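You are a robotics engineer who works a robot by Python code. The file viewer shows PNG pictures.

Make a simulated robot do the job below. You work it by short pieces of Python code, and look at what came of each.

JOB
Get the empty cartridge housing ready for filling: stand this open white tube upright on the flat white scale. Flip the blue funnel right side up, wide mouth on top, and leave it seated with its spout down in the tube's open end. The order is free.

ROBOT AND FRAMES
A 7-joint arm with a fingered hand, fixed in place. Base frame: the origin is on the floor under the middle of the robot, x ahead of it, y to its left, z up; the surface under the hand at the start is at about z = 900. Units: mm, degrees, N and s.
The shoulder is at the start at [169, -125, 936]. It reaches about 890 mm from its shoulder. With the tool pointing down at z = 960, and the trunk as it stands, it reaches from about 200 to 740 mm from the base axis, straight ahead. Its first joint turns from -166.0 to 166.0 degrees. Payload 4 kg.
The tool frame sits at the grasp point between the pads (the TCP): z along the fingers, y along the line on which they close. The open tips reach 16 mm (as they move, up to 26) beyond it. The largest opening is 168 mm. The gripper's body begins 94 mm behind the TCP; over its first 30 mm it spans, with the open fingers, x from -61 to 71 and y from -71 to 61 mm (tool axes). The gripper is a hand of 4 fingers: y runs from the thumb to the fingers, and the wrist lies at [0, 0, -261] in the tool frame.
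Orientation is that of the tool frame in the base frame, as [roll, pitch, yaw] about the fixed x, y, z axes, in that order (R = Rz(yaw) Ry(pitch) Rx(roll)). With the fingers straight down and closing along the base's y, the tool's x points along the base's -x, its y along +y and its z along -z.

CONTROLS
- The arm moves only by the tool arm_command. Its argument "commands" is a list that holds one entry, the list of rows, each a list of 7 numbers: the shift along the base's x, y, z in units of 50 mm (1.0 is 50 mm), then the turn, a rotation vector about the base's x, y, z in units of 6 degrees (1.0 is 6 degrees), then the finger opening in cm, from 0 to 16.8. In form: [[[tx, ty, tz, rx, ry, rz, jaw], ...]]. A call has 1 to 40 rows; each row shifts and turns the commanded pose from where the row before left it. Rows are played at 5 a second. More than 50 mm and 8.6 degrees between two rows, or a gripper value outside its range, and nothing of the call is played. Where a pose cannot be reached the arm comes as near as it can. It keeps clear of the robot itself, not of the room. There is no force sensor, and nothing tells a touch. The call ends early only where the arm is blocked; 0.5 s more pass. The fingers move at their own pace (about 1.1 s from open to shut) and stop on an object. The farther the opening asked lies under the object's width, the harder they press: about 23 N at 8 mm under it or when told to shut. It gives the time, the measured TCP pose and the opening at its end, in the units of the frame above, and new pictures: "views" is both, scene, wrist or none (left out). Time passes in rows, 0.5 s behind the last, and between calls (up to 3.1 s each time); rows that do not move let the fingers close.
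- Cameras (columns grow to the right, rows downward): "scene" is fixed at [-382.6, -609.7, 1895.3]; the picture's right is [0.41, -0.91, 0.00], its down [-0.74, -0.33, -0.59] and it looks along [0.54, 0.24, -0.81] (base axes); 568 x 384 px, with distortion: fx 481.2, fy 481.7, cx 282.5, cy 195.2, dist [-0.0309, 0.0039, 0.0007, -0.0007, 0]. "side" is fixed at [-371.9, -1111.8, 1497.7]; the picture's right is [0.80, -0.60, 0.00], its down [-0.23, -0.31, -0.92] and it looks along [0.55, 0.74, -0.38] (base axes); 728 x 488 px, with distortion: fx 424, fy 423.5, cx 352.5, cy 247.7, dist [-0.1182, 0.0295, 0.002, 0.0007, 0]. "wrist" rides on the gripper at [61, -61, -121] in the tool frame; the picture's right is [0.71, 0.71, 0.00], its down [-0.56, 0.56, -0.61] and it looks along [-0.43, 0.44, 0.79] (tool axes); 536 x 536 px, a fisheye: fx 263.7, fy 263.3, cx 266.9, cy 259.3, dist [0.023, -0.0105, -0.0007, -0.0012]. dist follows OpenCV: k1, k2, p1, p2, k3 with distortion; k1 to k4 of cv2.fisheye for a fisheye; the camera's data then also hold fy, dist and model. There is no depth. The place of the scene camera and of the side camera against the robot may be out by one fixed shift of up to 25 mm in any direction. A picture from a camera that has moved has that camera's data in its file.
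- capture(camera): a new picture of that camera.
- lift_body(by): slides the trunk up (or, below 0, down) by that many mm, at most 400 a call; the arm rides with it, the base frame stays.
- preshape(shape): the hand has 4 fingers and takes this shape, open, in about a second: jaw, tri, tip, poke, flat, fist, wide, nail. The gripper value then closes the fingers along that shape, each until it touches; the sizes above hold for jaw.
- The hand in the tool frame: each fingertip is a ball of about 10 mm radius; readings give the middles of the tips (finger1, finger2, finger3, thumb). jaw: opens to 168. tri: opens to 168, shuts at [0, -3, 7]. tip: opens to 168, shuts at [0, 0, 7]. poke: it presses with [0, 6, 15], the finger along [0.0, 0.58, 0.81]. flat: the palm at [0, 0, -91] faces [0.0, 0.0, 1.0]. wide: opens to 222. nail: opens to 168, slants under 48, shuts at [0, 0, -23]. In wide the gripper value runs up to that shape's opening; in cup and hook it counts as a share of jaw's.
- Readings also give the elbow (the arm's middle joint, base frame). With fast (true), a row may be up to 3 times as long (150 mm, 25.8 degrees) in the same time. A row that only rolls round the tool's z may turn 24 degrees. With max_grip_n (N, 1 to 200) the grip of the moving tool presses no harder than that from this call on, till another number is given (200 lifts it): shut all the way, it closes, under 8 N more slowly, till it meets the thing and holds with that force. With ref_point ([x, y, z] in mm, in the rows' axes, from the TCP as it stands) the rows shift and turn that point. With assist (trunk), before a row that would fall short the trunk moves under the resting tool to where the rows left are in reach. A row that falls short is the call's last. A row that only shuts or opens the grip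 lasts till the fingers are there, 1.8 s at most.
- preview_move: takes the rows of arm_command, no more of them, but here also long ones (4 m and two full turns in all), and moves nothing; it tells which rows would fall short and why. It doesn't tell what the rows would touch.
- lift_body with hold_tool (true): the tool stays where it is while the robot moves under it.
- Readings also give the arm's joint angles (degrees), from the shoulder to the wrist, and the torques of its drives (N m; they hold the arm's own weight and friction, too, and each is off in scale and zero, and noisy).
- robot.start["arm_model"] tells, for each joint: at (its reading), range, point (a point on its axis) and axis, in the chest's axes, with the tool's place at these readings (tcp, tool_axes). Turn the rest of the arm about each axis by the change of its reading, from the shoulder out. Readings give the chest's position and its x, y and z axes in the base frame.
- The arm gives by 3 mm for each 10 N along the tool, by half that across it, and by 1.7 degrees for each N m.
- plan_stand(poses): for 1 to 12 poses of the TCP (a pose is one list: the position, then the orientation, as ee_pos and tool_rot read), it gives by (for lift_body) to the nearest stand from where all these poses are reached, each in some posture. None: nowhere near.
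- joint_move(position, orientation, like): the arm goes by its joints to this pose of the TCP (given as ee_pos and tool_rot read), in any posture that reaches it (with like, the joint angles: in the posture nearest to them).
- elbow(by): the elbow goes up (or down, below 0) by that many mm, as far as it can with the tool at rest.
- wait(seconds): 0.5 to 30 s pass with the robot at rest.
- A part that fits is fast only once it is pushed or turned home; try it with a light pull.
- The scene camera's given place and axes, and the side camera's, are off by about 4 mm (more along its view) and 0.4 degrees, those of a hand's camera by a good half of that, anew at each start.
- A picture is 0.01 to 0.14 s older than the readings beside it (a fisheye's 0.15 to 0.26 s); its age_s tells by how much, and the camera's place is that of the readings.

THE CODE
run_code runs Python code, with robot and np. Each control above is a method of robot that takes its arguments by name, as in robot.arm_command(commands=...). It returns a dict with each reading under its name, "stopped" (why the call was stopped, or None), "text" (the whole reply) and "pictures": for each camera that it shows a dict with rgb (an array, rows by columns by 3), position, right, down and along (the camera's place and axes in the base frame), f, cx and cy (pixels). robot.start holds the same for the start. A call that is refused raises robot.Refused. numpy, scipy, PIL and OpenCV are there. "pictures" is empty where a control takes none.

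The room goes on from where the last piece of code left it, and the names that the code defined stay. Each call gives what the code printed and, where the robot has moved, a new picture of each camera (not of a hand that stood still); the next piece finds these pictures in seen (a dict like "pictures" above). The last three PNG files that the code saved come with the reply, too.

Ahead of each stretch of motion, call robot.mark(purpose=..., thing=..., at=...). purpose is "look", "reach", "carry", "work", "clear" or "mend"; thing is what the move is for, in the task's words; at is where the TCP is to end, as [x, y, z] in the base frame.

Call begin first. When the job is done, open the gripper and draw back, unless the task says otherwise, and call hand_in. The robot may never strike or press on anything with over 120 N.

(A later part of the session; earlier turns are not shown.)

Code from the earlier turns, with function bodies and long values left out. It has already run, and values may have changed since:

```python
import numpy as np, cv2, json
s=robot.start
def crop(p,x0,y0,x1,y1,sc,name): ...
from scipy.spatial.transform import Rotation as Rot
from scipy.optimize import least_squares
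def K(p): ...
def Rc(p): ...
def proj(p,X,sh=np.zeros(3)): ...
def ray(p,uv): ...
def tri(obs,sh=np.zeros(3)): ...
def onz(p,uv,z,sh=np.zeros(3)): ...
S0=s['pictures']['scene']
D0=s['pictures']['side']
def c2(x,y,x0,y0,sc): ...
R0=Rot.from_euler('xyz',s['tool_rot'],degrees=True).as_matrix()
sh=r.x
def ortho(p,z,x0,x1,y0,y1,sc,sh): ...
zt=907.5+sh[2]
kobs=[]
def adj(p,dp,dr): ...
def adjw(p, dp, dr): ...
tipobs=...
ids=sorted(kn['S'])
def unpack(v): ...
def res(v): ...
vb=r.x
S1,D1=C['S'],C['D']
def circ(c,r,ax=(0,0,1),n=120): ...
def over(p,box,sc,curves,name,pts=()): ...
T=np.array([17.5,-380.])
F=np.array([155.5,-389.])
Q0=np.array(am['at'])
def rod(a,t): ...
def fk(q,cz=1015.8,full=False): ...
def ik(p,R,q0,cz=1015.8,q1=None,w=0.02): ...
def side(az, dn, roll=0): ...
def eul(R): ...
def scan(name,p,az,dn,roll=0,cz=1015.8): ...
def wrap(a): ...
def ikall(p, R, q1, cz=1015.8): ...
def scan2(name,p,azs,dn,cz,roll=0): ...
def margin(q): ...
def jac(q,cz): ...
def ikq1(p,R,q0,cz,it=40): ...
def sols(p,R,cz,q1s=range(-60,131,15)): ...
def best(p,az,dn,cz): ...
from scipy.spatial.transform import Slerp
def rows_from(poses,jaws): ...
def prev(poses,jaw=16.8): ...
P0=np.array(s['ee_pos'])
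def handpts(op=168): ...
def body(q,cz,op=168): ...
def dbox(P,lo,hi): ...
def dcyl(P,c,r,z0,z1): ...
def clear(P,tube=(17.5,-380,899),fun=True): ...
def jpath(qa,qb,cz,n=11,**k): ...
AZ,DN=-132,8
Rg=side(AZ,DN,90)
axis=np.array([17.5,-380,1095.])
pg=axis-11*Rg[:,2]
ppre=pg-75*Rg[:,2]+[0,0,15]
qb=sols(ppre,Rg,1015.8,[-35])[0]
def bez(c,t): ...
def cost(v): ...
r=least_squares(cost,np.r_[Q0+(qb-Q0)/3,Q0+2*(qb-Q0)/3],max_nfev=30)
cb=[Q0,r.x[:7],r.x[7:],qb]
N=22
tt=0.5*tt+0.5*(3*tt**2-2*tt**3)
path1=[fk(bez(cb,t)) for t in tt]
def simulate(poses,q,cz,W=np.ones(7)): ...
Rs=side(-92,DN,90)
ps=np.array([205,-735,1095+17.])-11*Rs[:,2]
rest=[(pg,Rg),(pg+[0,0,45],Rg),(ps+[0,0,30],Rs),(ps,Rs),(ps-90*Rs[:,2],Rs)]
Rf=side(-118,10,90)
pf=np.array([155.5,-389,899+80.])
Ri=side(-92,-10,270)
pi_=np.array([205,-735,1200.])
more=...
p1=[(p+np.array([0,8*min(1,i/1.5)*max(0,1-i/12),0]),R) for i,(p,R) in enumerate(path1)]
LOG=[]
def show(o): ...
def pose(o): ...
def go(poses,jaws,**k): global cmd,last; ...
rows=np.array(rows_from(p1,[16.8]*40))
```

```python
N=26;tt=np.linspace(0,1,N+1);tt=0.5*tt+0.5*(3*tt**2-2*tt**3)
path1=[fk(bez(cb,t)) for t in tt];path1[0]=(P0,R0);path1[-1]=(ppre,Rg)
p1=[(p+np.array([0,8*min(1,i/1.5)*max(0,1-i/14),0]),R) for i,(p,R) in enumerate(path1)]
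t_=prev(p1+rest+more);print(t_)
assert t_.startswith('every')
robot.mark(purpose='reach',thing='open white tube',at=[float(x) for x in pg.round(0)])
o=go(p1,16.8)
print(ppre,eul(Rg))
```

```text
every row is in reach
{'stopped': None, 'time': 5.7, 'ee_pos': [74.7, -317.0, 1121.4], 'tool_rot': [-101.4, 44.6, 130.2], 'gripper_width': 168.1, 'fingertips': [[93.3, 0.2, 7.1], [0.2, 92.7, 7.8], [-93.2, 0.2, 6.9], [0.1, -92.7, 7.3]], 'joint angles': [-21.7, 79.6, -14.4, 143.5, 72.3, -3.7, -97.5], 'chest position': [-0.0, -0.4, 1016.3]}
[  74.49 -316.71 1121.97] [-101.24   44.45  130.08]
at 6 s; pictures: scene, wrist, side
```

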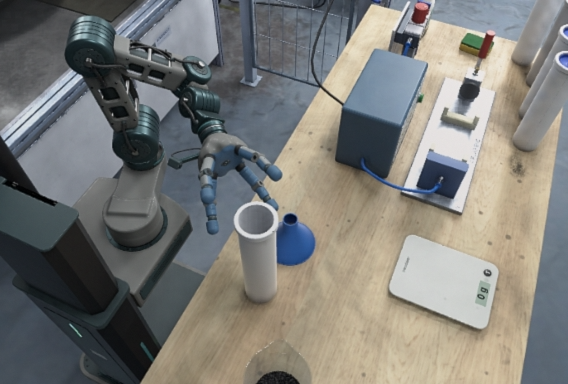

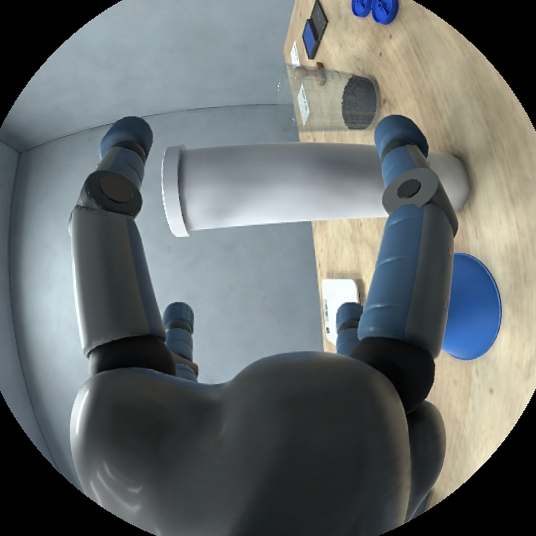

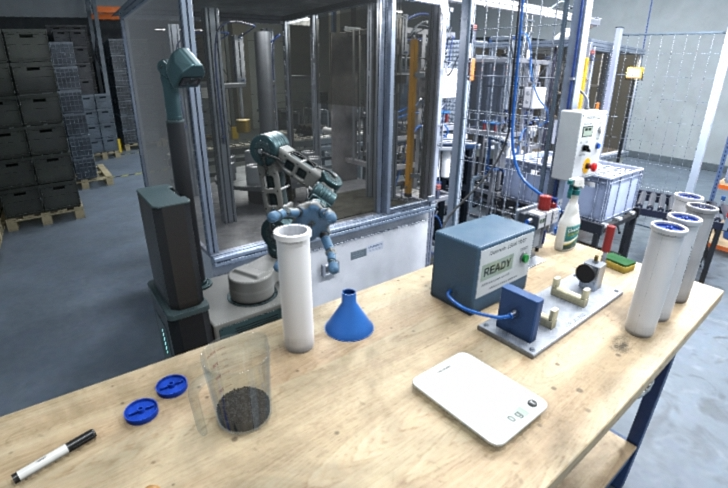

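```python
def cal(pics):
    o={}
    if 'scene' in pics:o['S']=adj(pics['scene'],vb[0:3]+vb[3:6],vb[6:9])
    if 'side' in pics:o['D']=adj(pics['side'],vb[0:3]+vb[9:12],vb[12:15])
    if 'wrist' in pics:o['W']=adjw(pics['wrist'],vb[15:18],vb[18:21])
    return o
pic1=dict(seen);st1=last;c=cal(seen)
def tubec(x,y,z): return [circ([x,y,z+283.5],39),circ([x,y,z+283.5],30.5),circ([x,y,z+272.5],39)]+[circ([x,y,z+h],34) for h in (0,100,200)]
def func(b,ax=(0,0,1)):
    ax=np.array(ax,float);ax/=np.linalg.norm(ax);b=np.array(b,float)
    return [circ(b,60.5,ax),circ(b+74*ax,17,ax),circ(b+99.5*ax,16.8,ax)]
def tipsw(o):
    p,R=pose(o);return [p+R@t for t in o['fingertips']]
cv=tubec(*T,899)+func([*F,899])
over(c['W'],(90,90,520,380),3,cv,'a.png',tipsw(last))
over(c['S'],(170,100,330,320),5,cv,'b.png',tipsw(last))
over(c['D'],(250,190,390,360),6,cv,'c.png',tipsw(last))
```

```text
at 6 s; pictures: a.png, b.png, c.png
```

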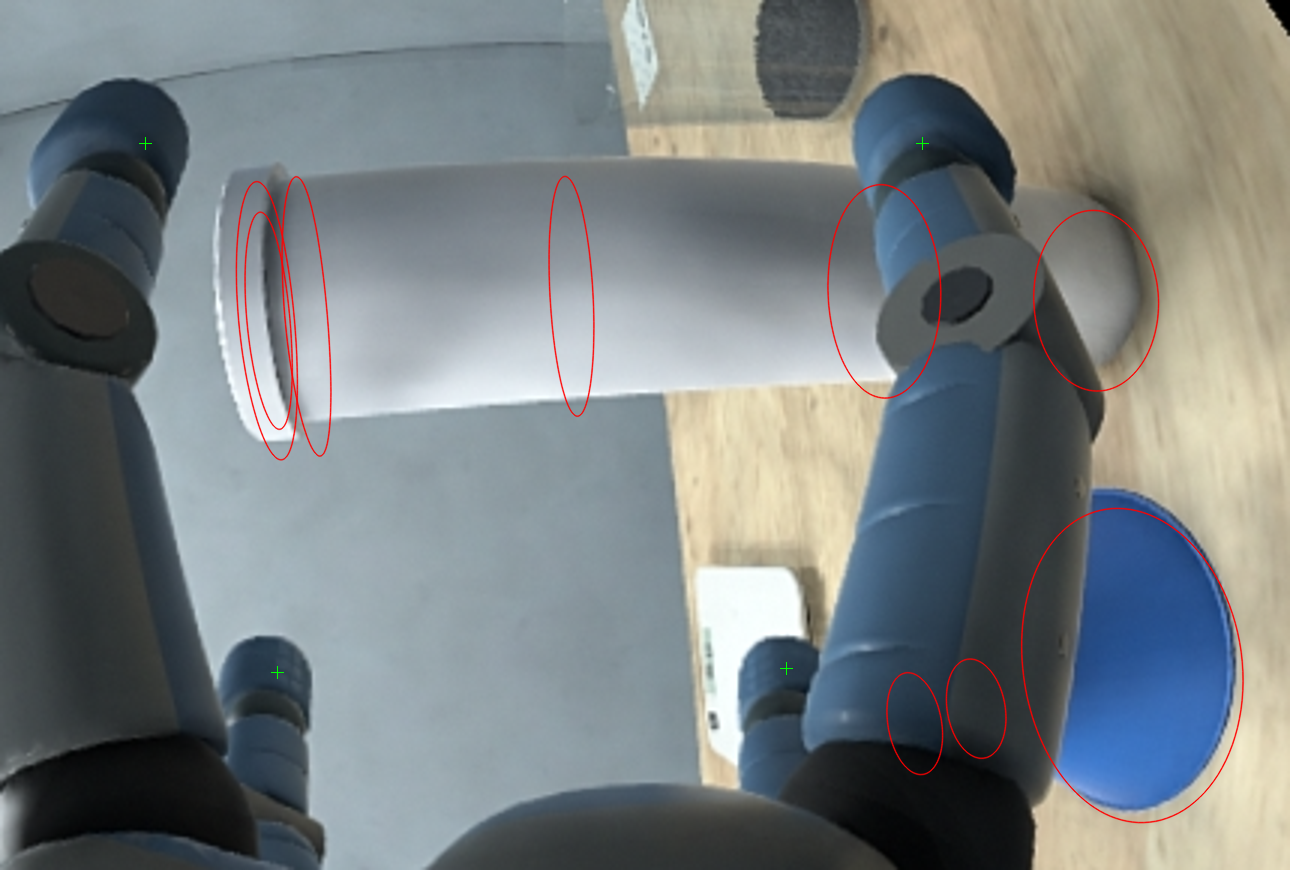

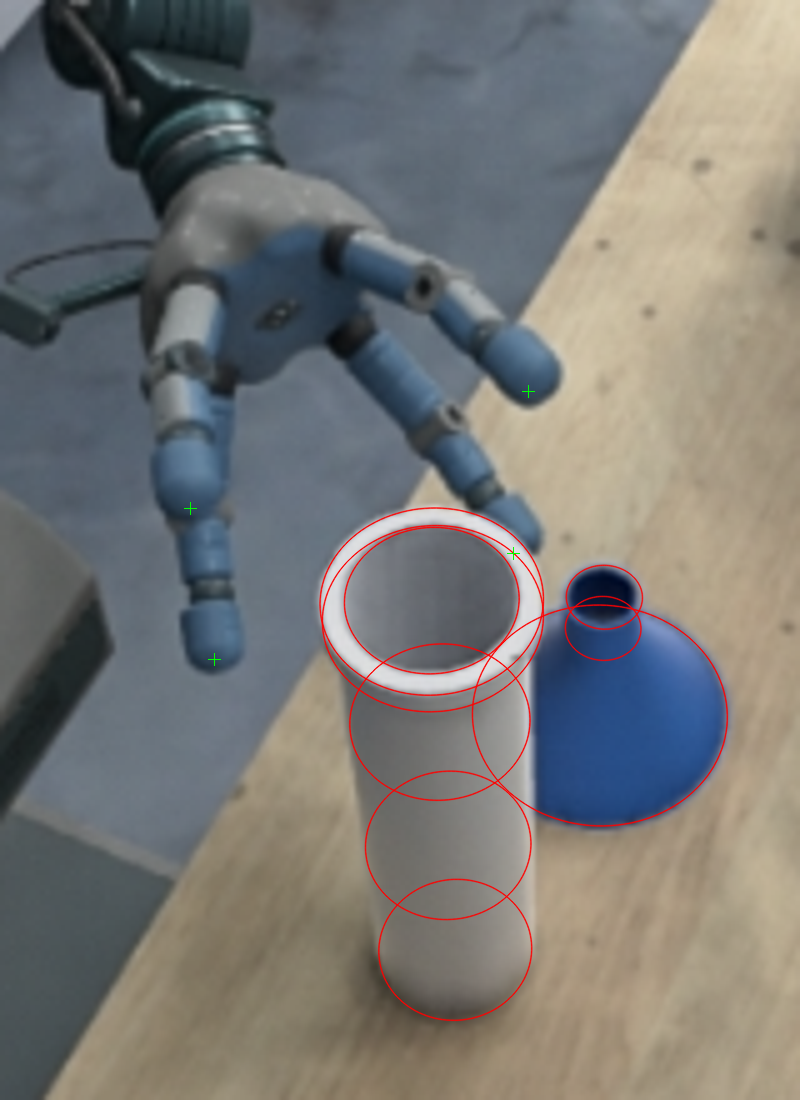

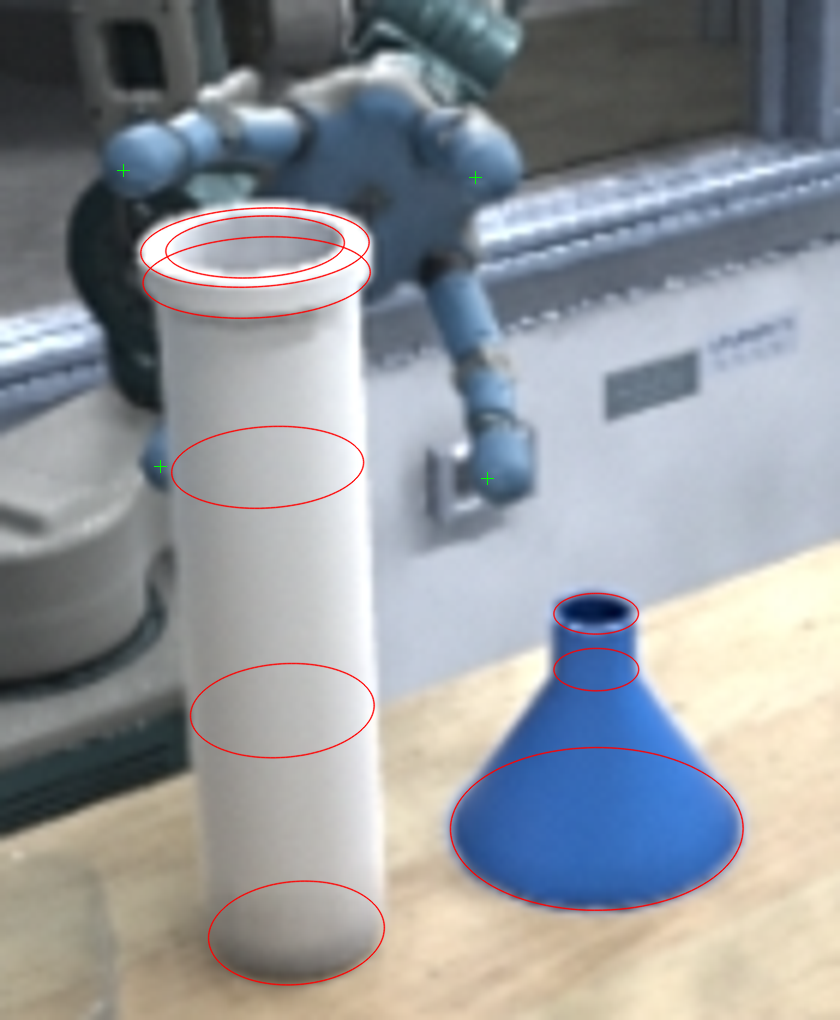

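```python
from scipy.ndimage import map_coordinates, gaussian_filter
def snap(p,uv,n,rng=2.5):
    im=gaussian_filter(p['rgb'].astype(float),(0.5,0.5,0));n=np.array(n,float);n/=np.linalg.norm(n);t=np.array([-n[1],n[0]])
    ss=np.arange(-rng-0.5,rng+0.51,0.1);prof=0
    for k in (-1,0,1):
        P=np.array(uv)+np.outer(ss,n)+k*t*0.7
        prof=prof+np.array([map_coordinates(im[...,c],[P[:,1],P[:,0]],order=3,mode='nearest') for c in range(3)])
    g=np.linalg.norm(prof[:,10:]-prof[:,:-10],axis=0);i=g.argmax();return np.array(uv)+n*ss[5+i]
def rays(p,uvs): return np.array([ray(p,u) for u in uvs])
# outline residuals in px: ball, vertical cylinder side, level circle
def r_ball(p,uvs,c,r):
    d=rays(p,uvs);v=np.array(c)-p['position'];return (np.linalg.norm(np.cross(d,v),axis=1)-r)/np.linalg.norm(v)*p['f']
def r_cyl(p,uvs,c,r,ax=(0,0,1)):
    d=rays(p,uvs);v=np.array(c)-p['position'];n=np.cross(d,ax);sn=np.linalg.norm(n,axis=1);n/=sn[:,None]
    L=np.linalg.norm(np.cross(v,ax))/sn;return (np.abs(n@v)-r)/L*p['f']
def r_curve(p,uvs,cu):
    U=proj(p,cu);A=U[:-1];B=U[1:]-A;o=[]
    for u in uvs:
        t=np.clip(((u-A)*B).sum(1)/(B*B).sum(1),0,1);D=u-A-t[:,None]*B;dd=np.linalg.norm(D,axis=1);i=dd.argmin()
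        o.append(dd[i]*np.sign(B[i,0]*D[i,1]-B[i,1]*D[i,0]))
    return np.array(o)
def picks(p,org,sc,pts,cen=None,n=None,rng=2):
    o=[]
    for x,y in pts:
        nn=n if n is not None else (x-cen[0],y-cen[1]);o.append(snap(p,c2(x,y,*org,sc),nn,rng))
    return np.array(o)
w=pic1['wrist'];O=(90,90)
E={}
E['w_side']=picks(w,O,3,[(320,173),(400,165),(500,158),(600,155),(700,156),(800,160),(1050,189),(320,418),(400,412),(500,405),(600,398),(700,391),(800,384),(880,380)],n=(0,1))
E['w_top']=picks(w,O,3,[(214,250),(218,320),(232,385),(222,190)],n=(1,-0.1))
E['w_rim']=picks(w,O,3,[(1120,489),(1170,507),(1210,560),(1233,640),(1230,720),(1200,780),(1135,811),(1080,795)],cen=(1125,650))
E['w_tip']=[picks(w,O,3,[(915,74),(875,88),(854,130),(945,80)],cen=(915,137)),picks(w,O,3,[(783,636),(752,648),(739,680),(810,645)],cen=(781,680)),picks(w,O,3,[(266,635),(235,648),(298,648),(311,680),(221,680)],cen=(266,680)),picks(w,O,3,[(127,78),(165,92),(187,130),(95,86)],cen=(125,140))]
sc_=pic1['scene'];sd=pic1['side']
E['s_tip']={0:picks(sc_,(170,100),5,[(183,640),(192,665),(213,674),(235,664),(243,640)],cen=(212,642),rng=1),2:picks(sc_,(170,100),5,[(561,372),(552,396),(530,407),(507,399),(553,350)],cen=(529,374),rng=1)}
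E['d_tip']={3:picks(sd,(250,190),6,[(104,160),(115,185),(141,195),(115,132)],cen=(141,158),rng=1),2:picks(sd,(250,190),6,[(523,165),(512,190),(490,200),(512,135)],cen=(485,162),rng=1),1:picks(sd,(250,190),6,[(468,468),(478,494),(501,503),(525,493),(534,468)],cen=(501,468),rng=1)}
def ell(p,cu,keep,rng=1.5,step=5):
    U=proj(p,cu);o=[]
    for i in range(1,len(U)-1,step):
        t=U[i+1]-U[i-1]
        if keep(U[i],U.mean(0)): o.append(snap(p,U[i],(-t[1],t[0]),rng))
    return np.array(o)
def putimg(q,p): q=dict(q);q['rgb']=p['rgb'];return q
E['s_top']=ell(S1,circ([*T,1182.5],39),lambda u,m:u[1]<m[1]-2);E['s_in']=ell(S1,circ([*T,1182.5],30.5),lambda u,m:True)
E['d_top']=ell(D1,circ([*T,1182.5],39),lambda u,m:u[1]<m[1]+1)
E['s_rim']=ell(S1,circ([*F,899],60.5),lambda u,m:u[0]>281 and u[1]>228);E['d_rim']=ell(D1,circ([*F,899],60.5),lambda u,m:u[1]>m[1])
def sides(p,c,r,zs):
    v=np.array([*c,0])-p['position'];v[2]=0;D=np.linalg.norm(v);v/=D;l=np.array([-v[1],v[0],0]);o=[]
    for z in zs:
        for sg in (1,-1): o.append(snap(p,proj(p,np.array([*c,z])+sg*r*l-v*r*r/D)[0],(1,0),1.5))
    return np.array(o)
E['s_side']=sides(S1,T,34,range(930,1130,25));E['d_side']=sides(D1,T,34,range(930,1130,25))
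tips1=tipsw(st1);R1=pose(st1)[1]
def camset(v,pics):
    o={}
    if 'scene' in pics:o['S']=adj(pics['scene'],v[0:3]+v[3:6],v[6:9])
    if 'side' in pics:o['D']=adj(pics['side'],v[0:3]+v[9:12],v[12:15])
    if 'wrist' in pics:o['W']=adjw(pics['wrist'],v[15:18],v[18:21])
    return o
nb=len(vb)
def res2(v,det=False):
    C,z,Pk=unpack(v[:nb]);tx,ty,th,tr,fr,ir,fx,fy,frr,br,bz,brad=v[nb:nb+12];W=camset(v,pic1)['W']
    W=adj(W,v[nb+12:nb+15],v[nb+15:nb+18]);C['W']=adj(C['W'],v[nb+18:nb+21],v[nb+21:nb+24])
    o={'pri':np.r_[v[0:3]/15,v[3:6]/3,v[6:9]/0.3,v[9:12]/3,v[12:15]/0.3,v[15:18]/2,v[18:21]/0.25,(z-900)/3,bz/3,brad/1.5,v[nb+12:nb+15]/0.4,v[nb+15:nb+18]/0.15,v[nb+18:nb+21]/0.4,v[nb+21:nb+24]/0.15]}
    o['kn']=np.concatenate([(proj(C[c],[*Pk[ids.index(k)],z])[0]-uv)/0.4 for c,k,uv in kobs])
    def tp(o_,i):
        p,R=pose(o_);t=np.array(o_['fingertips'][i]);return p+R@(t+[0,0,bz]+brad*np.r_[t[:2],0]/np.linalg.norm(t[:2]))
    o['tip0']=np.concatenate([(proj(C[c],tp(s,i))[0]-uv)/1.2 for (c,X,uv),i in zip(tipobs,(0,1,3,0))])
    o['wtip']=np.concatenate([r_ball(W,E['w_tip'][i],tp(st1,i),br)/1.2 for i in range(4)])
    o['stip']=np.concatenate([r_ball(C['S'],u,tp(st1,i),br)/0.6 for i,u in E['s_tip'].items()]+[r_ball(C['D'],u,tp(st1,i),br)/0.6 for i,u in E['d_tip'].items()])
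    o['side']=np.r_[r_cyl(W,E['w_side'],[tx,ty,z],tr)/1,r_cyl(C['S'],E['s_side'],[tx,ty,z],tr)/0.7,r_cyl(C['D'],E['d_side'],[tx,ty,z],tr)/0.7]
    ct=circ([tx,ty,z+th],fr);o['top']=np.r_[r_curve(W,E['w_top'],ct)/1,r_curve(C['S'],E['s_top'],ct)/0.7,r_curve(C['D'],E['d_top'],ct)/0.7,r_curve(C['S'],E['s_in'],circ([tx,ty,z+th],ir))/0.7]
    cf=circ([fx,fy,z+0.5],frr);o['rim']=np.r_[r_curve(W,E['w_rim'],cf)/0.8,r_curve(C['S'],E['s_rim'],cf)/0.7,r_curve(C['D'],E['d_rim'],cf)/0.7]
    return o if det else np.concatenate(list(o.values()))
v0=np.r_[vb,*T,283.5,34,39,30.5,*F,60.5,11,0,0,np.zeros(12)]
r=least_squares(res2,v0,loss='soft_l1',max_nfev=15);v2=r.x
print(v2[:22]);print('tx,ty,th,tr,fr,ir,fx,fy,frr,br,bz,brad',v2[nb:nb+12],v2[nb+12:])
for k,a in res2(v2,True).items():print(k,a.std().round(2),np.abs(a).max().round(2))
```

```text
[ -9.37  -5.84  -3.55  -1.96  -1.84   4.05  -0.12  -0.13   0.19   1.47   1.51  -4.83  -0.06   0.05  -0.13   3.24  -1.22  -2.42   0.01   0.01  -0.01
 899.31]
tx,ty,th,tr,fr,ir,fx,fy,frr,br,bz,brad [  10.86 -382.53  288.22   35.05   39.1    31.18  149.41 -389.26   61.97   12.28   -3.67    2.27] [ 0.    0.03 -0.09 -0.   -0.02  0.04 -0.03 -0.05  0.01 -0.04  0.02  0.02]
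pri 0.66 1.62
kn 0.39 2.86
tip0 0.31 0.72
wtip 0.37 0.72
stip 0.59 1.64
side 0.43 1.46
top 0.33 1.72
rim 0.42 1.08
at 6 s; pictures: none, as the robot has not moved
```

```python
T=v2[nb:nb+2].copy();F=v2[nb+6:nb+8].copy();ZT=v2[21]
cal=lambda pics:camset(v2,pics)
def ease(t): return 3*t*t-2*t**3
def line(a,b,n,e=0.6):
    sl=Slerp([0,1],Rot.from_matrix([a[1],b[1]]));ts=np.linspace(0,1,n+1)[1:];ts=(1-e)*ts+e*ease(ts)
    return [(np.array(a[0])+t*(np.array(b[0])-a[0]),sl(min(t,1)).as_matrix()) for t in ts]
axis=np.array([*T,1095.]);pg=axis-8*Rg[:,2]
ps_=[cmd]+line(cmd,(pg,Rg),7)+[(pg,Rg)]*4
robot.mark(purpose='reach',thing='open white tube',at=[float(x) for x in pg.round(0)])
o=go(ps_,[16.8]*4+[15.8,14.8,13.8,12.6,11.6,9.6,9.6],max_grip_n=15)
print(o['text'])
```

```text
{'stopped': None, 'time': 10.0, 'ee_pos': [16.3, -376.5, 1095.8], 'tool_rot': [-101.6, 44.7, 130.0], 'gripper_width': 97.7, 'fingertips': [[59.5, -0.2, 7.6], [-0.6, 57.9, 6.6], [-58.6, -0.4, 7.2], [0.4, -57.1, 5.7]], 'joint angles': [-0.2, 83.7, -15.6, 147.7, 51.8, -19.6, -102.7], 'chest position': [-0.2, 0.4, 1017.0]}
time: 10.0
ee_pos: [16.3, -376.5, 1095.8]
tool_rot: [-101.6, 44.7, 130.0]
gripper_width: 97.7
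shape: jaw
fingertips: [[59.5, -0.2, 7.6], [-0.6, 57.9, 6.6], [-58.6, -0.4, 7.2], [0.4, -57.1, 5.7]]
joint angles: [-0.2, 83.7, -15.6, 147.7, 51.8, -19.6, -102.7]
joint torques: [-1.78, -0.14, -6.21, -4.86, 1.54, -1.26, 0.02]
elbow: [221.8, 34.5, 1282.2]
joints allow a turn about the tool's z of: [270.0, -70.0]
trunk travel left (down, up): [-500.0, 90.0]
chest position: [-0.2, 0.4, 1017.0]
chest axes: [[1.0, 0.0, 0.0], [0.0, 1.0, -0.0001], [0.0, 0.0001, 1.0]]
at 10 s; pictures: scene, wrist, side
```

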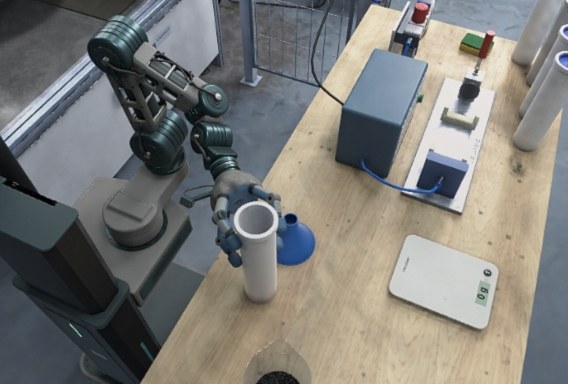

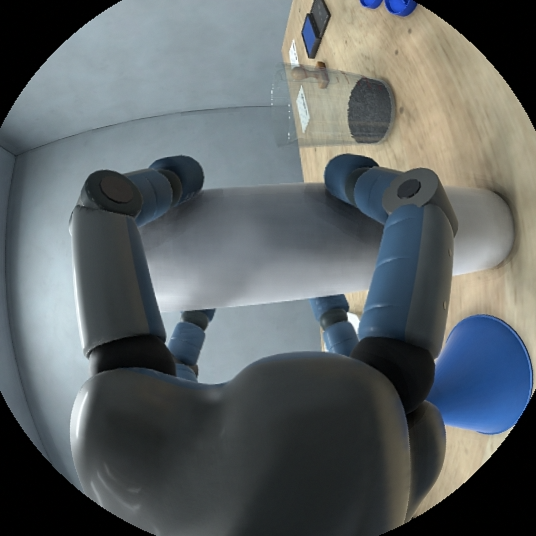

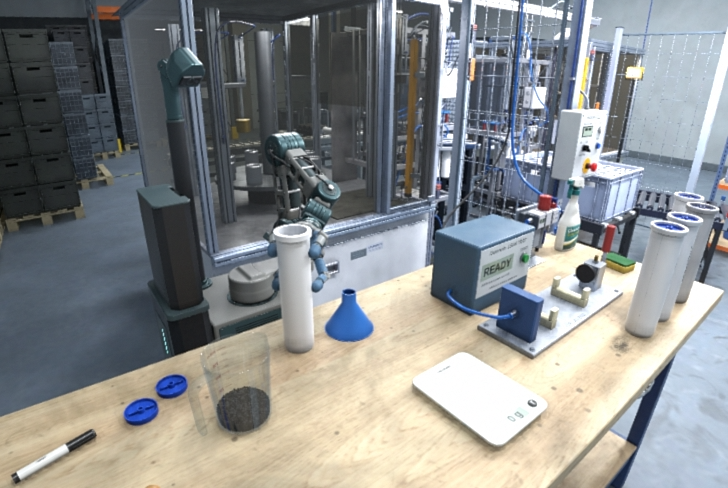

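```python
pic2=dict(seen);st2=last;c=cal(seen)
def tubec(x,y,z): return [circ([x,y,z+288],39),circ([x,y,z+288],31),circ([x,y,z+277],39)]+[circ([x,y,z+h],34.5) for h in (0,100,155,237)]
def func(b,ax=(0,0,1)):
    ax=np.array(ax,float);ax/=np.linalg.norm(ax);b=np.array(b,float)
    return [circ(b,61.3,ax),circ(b+76*ax,17,ax),circ(b+102*ax,16.8,ax)]
def balls(cam,o,r=10): return [circ(X,r,X-cam['position']) for X in tipsw(o)]
cv=tubec(*T,ZT)+func([*F,ZT])
over(c['W'],(110,130,536,450),3,cv+balls(c['W'],last),'a.png',tipsw(last))
over(c['S'],(190,160,330,320),7,cv+balls(c['S'],last),'b.png',tipsw(last))
over(c['D'],(250,190,390,360),6,cv+balls(c['D'],last),'c.png',tipsw(last))
print([ (np.hypot(*(X[:2]-T)).round(1),X.round(0)) for X in tipsw(last)])
```

```text
[(np.float64(42.5), array([ -16., -350., 1053.])), (np.float64(42.3), array([  47., -405., 1055.])), (np.float64(41.3), array([  38., -414., 1136.])), (np.float64(41.0), array([ -22., -358., 1134.]))]
at 10 s; pictures: a.png, b.png, c.png
```

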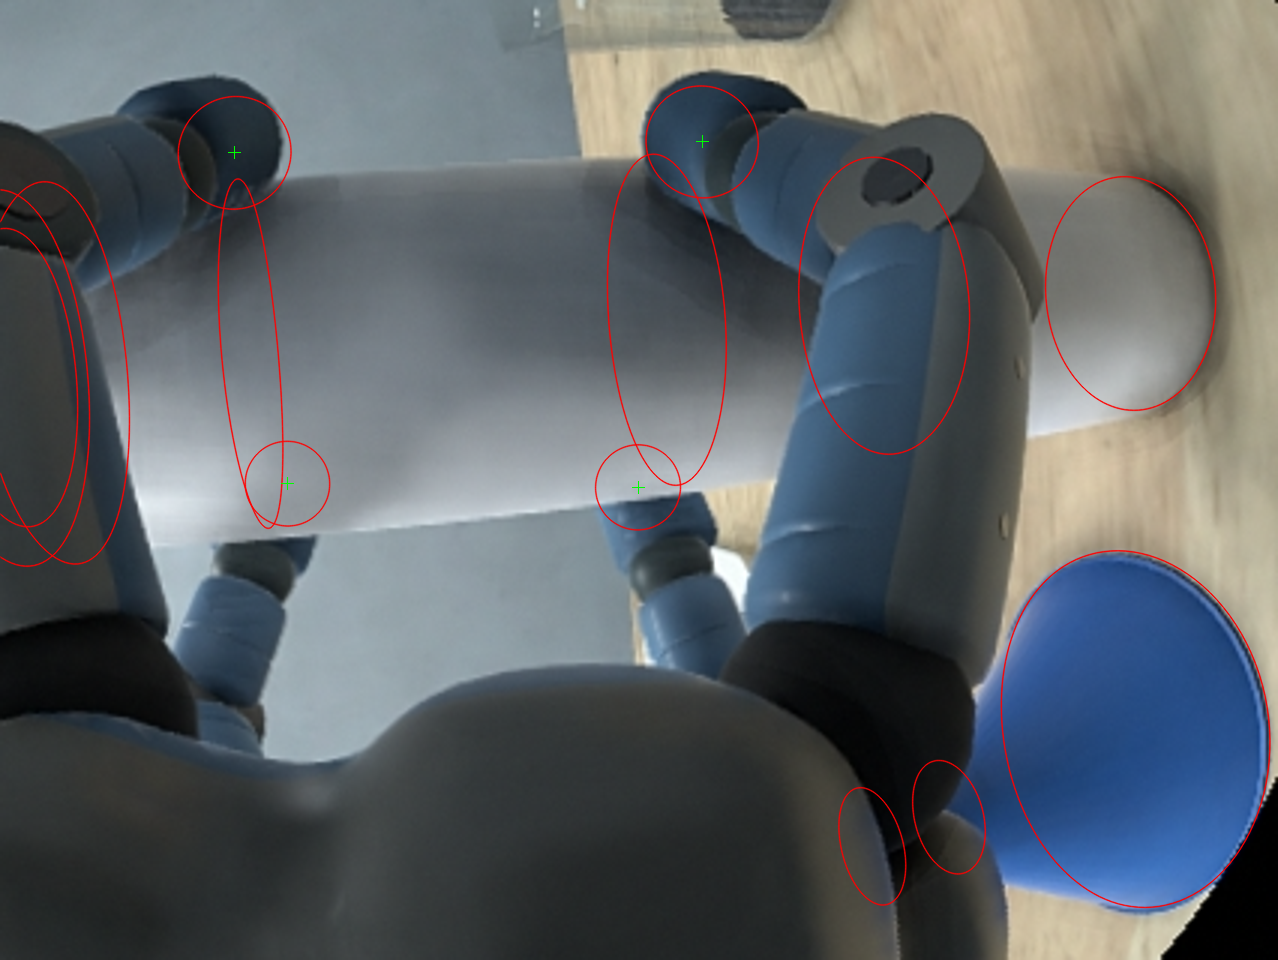

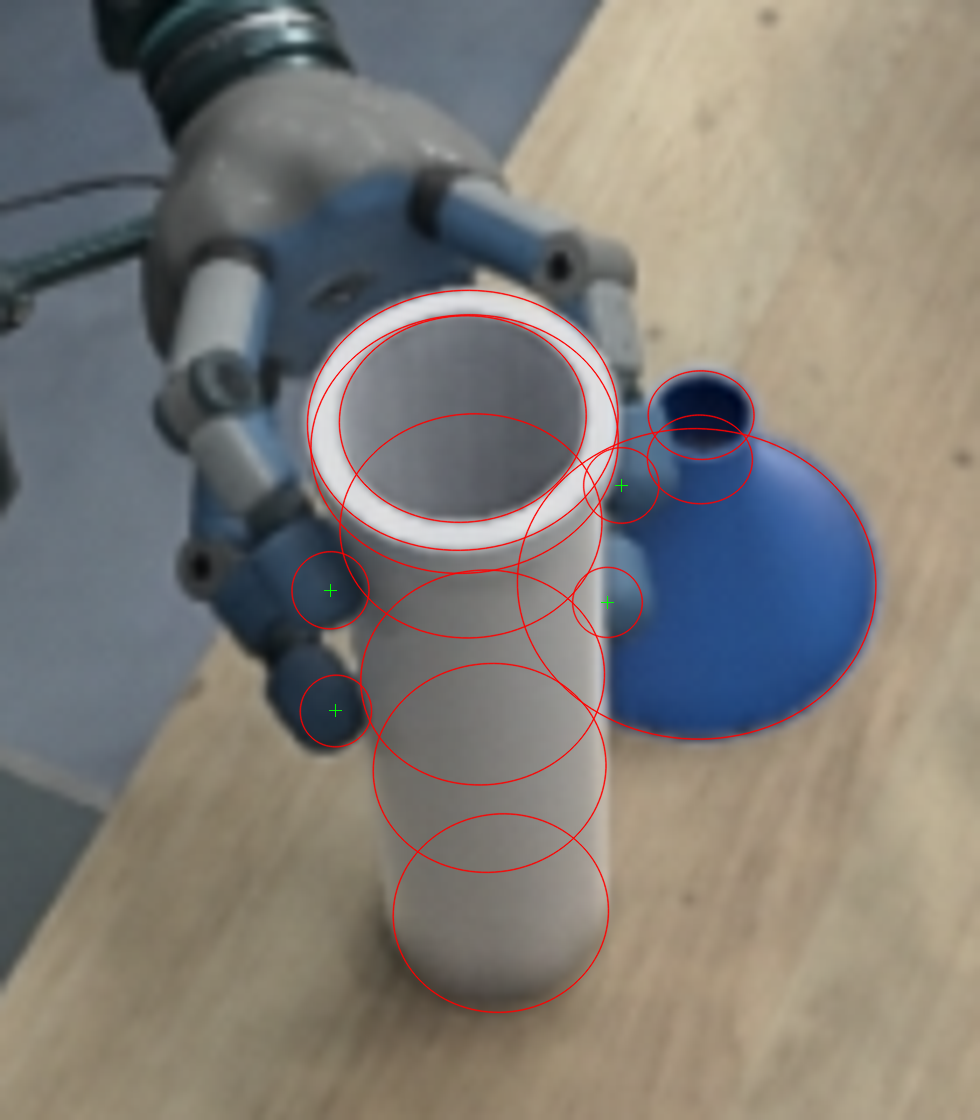

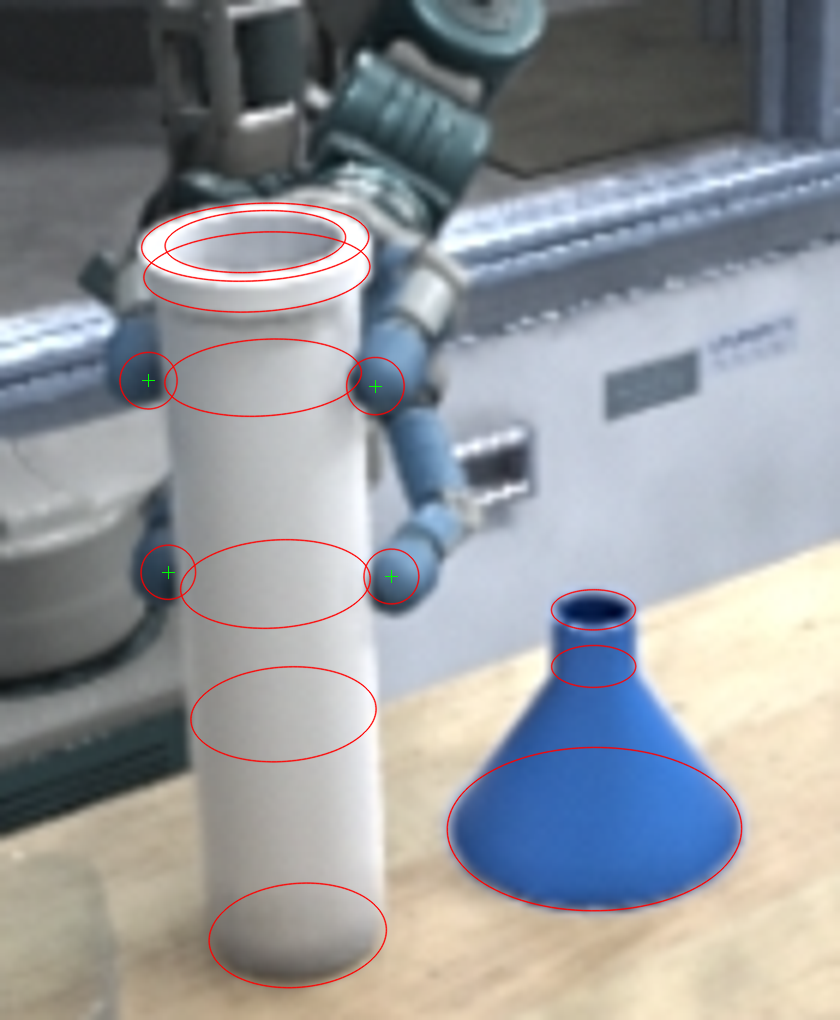

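```python
def curve(ctrl,Ra,Rb,n,e=0.7,rw=None):
    from scipy.special import comb
    ctrl=np.array(ctrl,float);m=len(ctrl)-1;u=np.linspace(0,1,400)
    B=sum(comb(m,i)*np.outer(u**i*(1-u)**(m-i),ctrl[i]) for i in range(m+1));L=np.r_[0,np.cumsum(np.linalg.norm(np.diff(B,axis=0),axis=1))];L/=L[-1]
    ts=np.linspace(0,1,n+1)[1:];ts=np.minimum((1-e)*ts+e*ease(ts),1);sl=Slerp([0,1],Rot.from_matrix([Ra,Rb]))
    return [(np.array([np.interp(t,L,B[:,k]) for k in range(3)]),sl(float(np.clip(rw(t) if rw else t,0,1))).as_matrix()) for t in ts]
TS=np.array([200.,-738.]);ZS=917.
Rs=side(-92,DN,90);ps=np.array([*TS,1095+ZS-ZT])-8*Rs[:,2]
pa=ps+[0,0,22]
ps_=[cmd,cmd]+curve([pg,pg+[0,0,75],pg+[10,-60,65],pa+[-40,90,25],pa+[0,0,20],pa],Rg,Rs,20,rw=lambda t:(t-0.06)/0.88)
print(prev(ps_+[(ps,Rs)]))
for p,R in ps_[::2]:
    b=p+8*R[:,2]-[0,0,1095-ZT];print(b.round(0),'to funnel',np.hypot(*(b[:2]-F)).round(0))
robot.mark(purpose='carry',thing='open white tube',at=[float(x) for x in ps.round(0)])
o=go(ps_,9.0)
```

```text
every row is in reach
[  11. -383.  899.] to funnel 139.0
[  11. -383.  908.] to funnel 139.0
[  14. -393.  935.] to funnel 135.0
[  30. -428.  953.] to funnel 126.0
[  53. -474.  960.] to funnel 128.0
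[  81. -524.  962.] to funnel 152.0
[ 110. -576.  962.] to funnel 191.0
[ 138. -626.  960.] to funnel 237.0
[ 164. -671.  957.] to funnel 282.0
[ 185. -708.  953.] to funnel 321.0
[ 198. -733.  945.] to funnel 347.0
{'stopped': None, 'time': 14.8, 'ee_pos': [200.2, -730.3, 1134.6], 'tool_rot': [-101.3, 44.8, 170.3], 'gripper_width': 95.2, 'fingertips': [[56.6, -0.1, 6.0], [0.5, 57.2, 6.7], [-58.3, -0.1, 7.6], [0.2, -57.7, 5.9]], 'joint angles': [23.2, 67.1, 21.3, 91.3, 1.5, -14.6, -134.2], 'chest position': [-0.3, 0.1, 1016.9]}
at 15 s; pictures: scene, wrist, side
```

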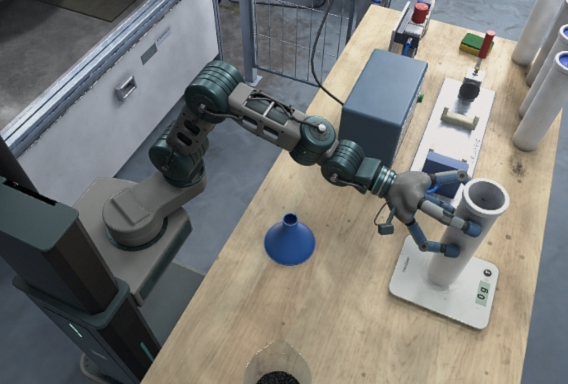

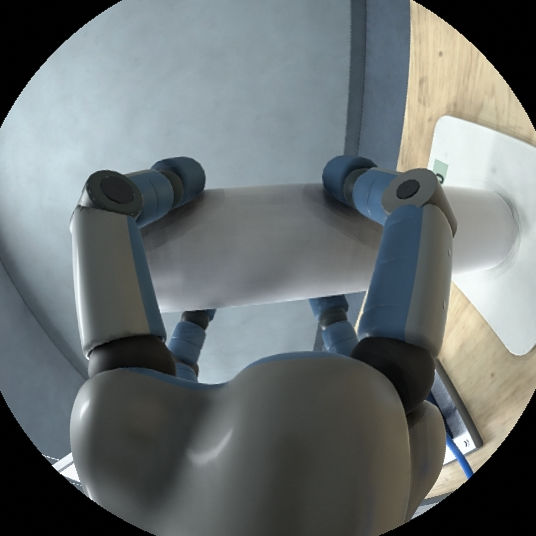

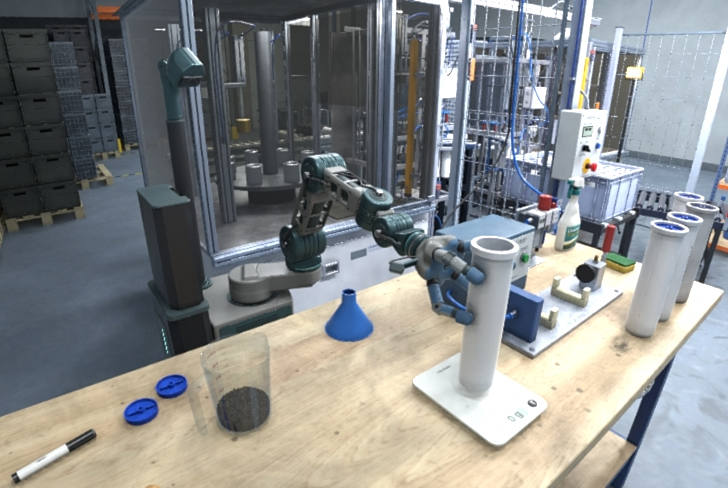

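```python
pic3=dict(seen);st3=last;c=cal(seen)
cv=tubec(*TS,ZS+22)
over(c['W'],(110,100,536,380),3,cv,'a.png',tipsw(last))
over(c['S'],(380,160,530,340),6,cv,'b.png',tipsw(last))
over(c['D'],(405,220,555,450),5,cv,'c.png',tipsw(last))
C0=cal(s['pictures'])
for nm,u1,u2 in (('button',(571,730),(588,720)),('logo',(516,553),(528,539)),('centre',(516,643),(529,632))):
    print(nm,tri([(C0['S'],proj(S0,[u1[0]-300,-100-u1[1],zt],sh)[0]),(C0['D'],proj(D0,[u2[0]-300,-100-u2[1],zt],sh)[0])])[0])
```

```text
button [ 254.3  -835.22  917.83]
logo [ 198.62 -659.45  916.83]
centre [ 199.78 -749.01  916.14]
at 15 s; pictures: a.png, b.png, c.png
```

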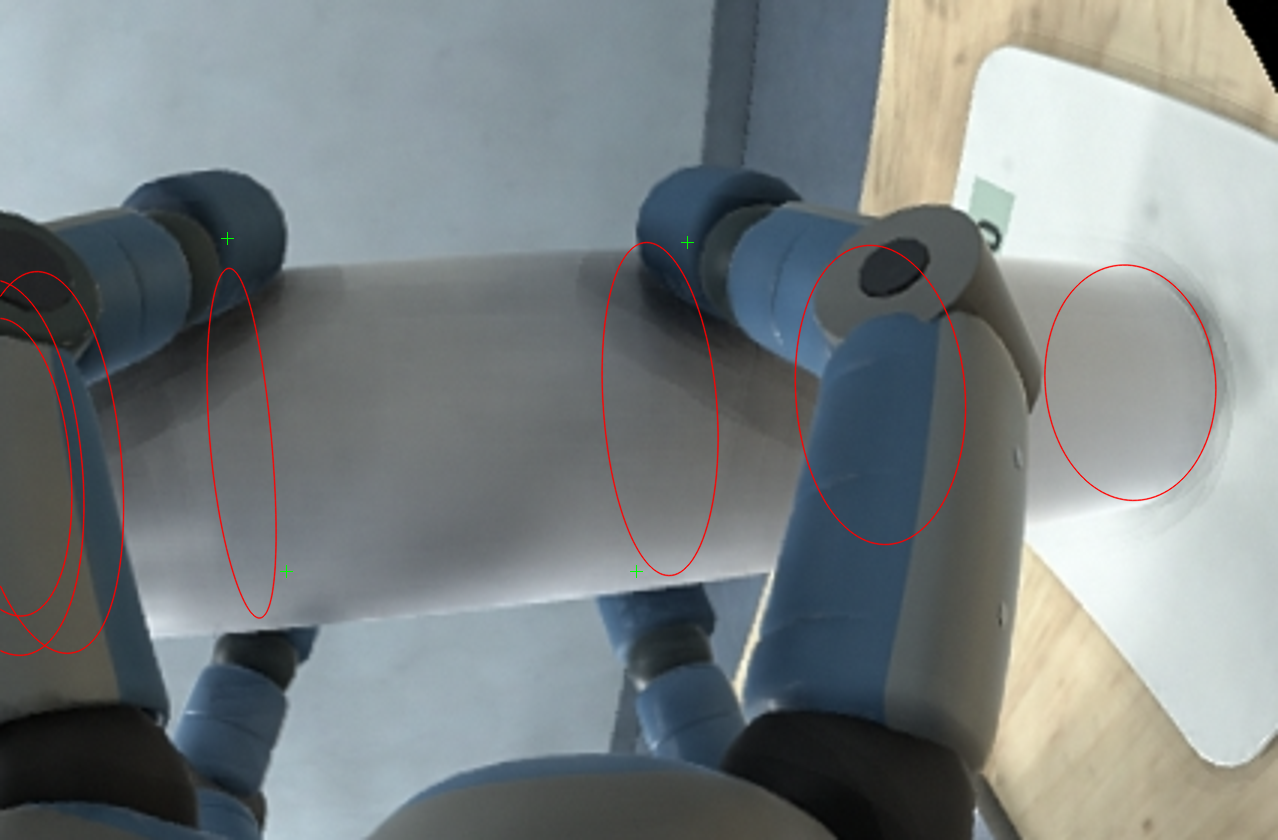

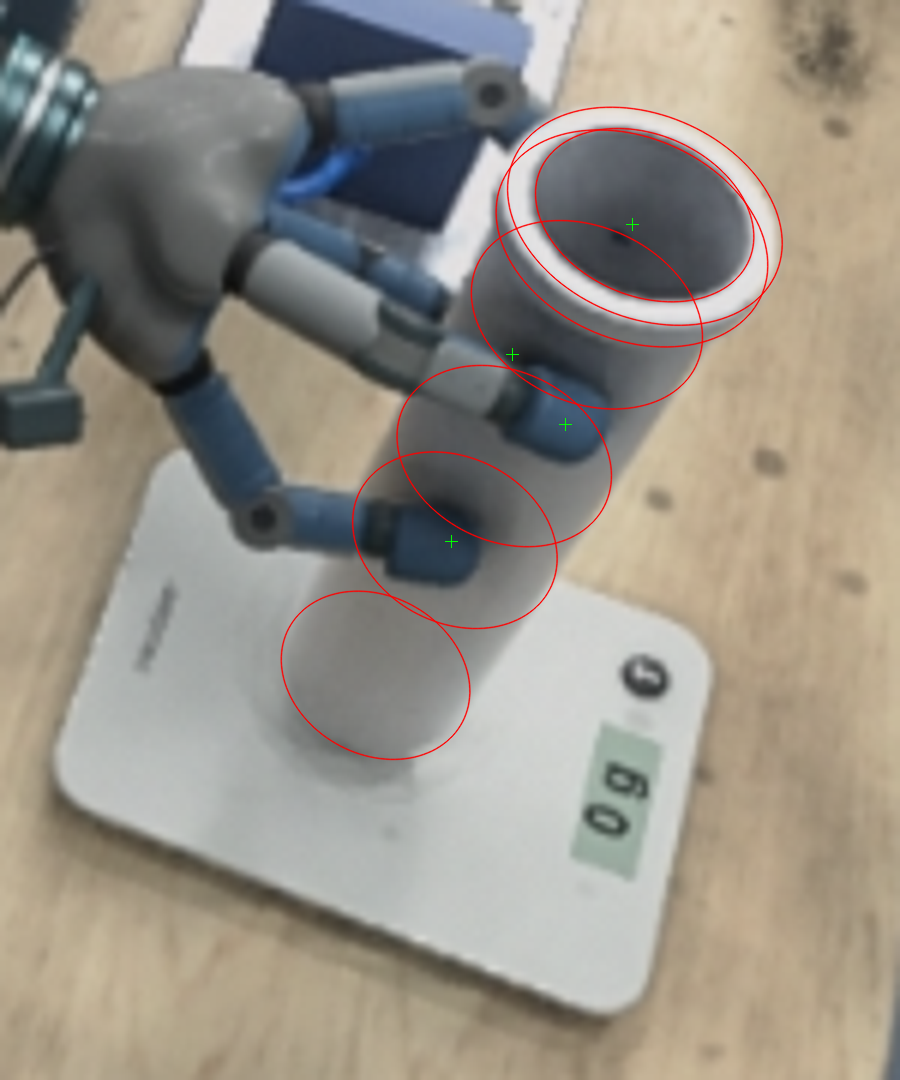

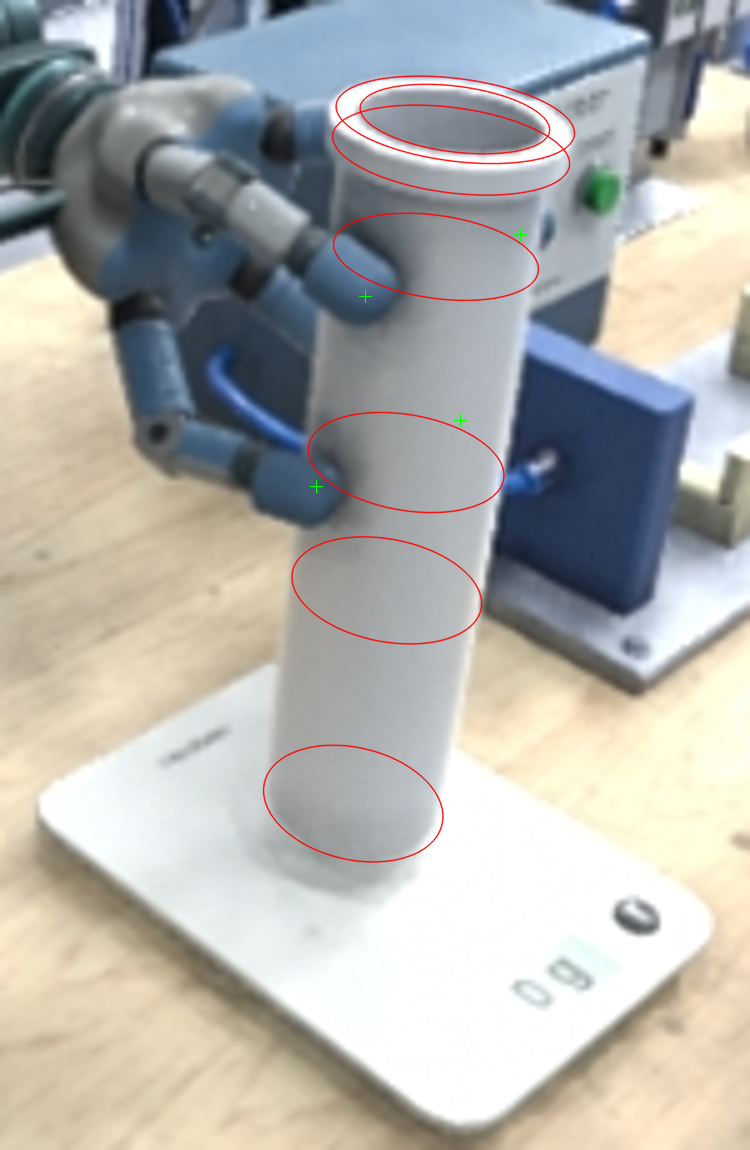

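```python
robot.mark(purpose='carry',thing='open white tube',at=[float(x) for x in ps.round(0)])
o=go([cmd]+[(ps+[0,0,d],Rs) for d in (16,10,5,2,0)],9.0)
p=robot.capture(camera='scene')['pictures']['scene'];crop(p,380,160,530,340,5,'a.png')
```

```text
{'stopped': None, 'time': 16.3, 'ee_pos': [199.9, -731.1, 1114.4], 'tool_rot': [-101.3, 44.6, 170.2], 'gripper_width': 95.2, 'fingertips': [[56.6, -0.1, 6.0], [0.5, 57.2, 6.7], [-58.3, -0.1, 7.6], [0.2, -57.7, 5.9]], 'joint angles': [22.7, 67.7, 23.0, 93.1, 1.4, -18.2, -134.1], 'chest position': [-0.2, 0.2, 1016.9]}
at 16 s; pictures: scene, wrist, side, a.png
```

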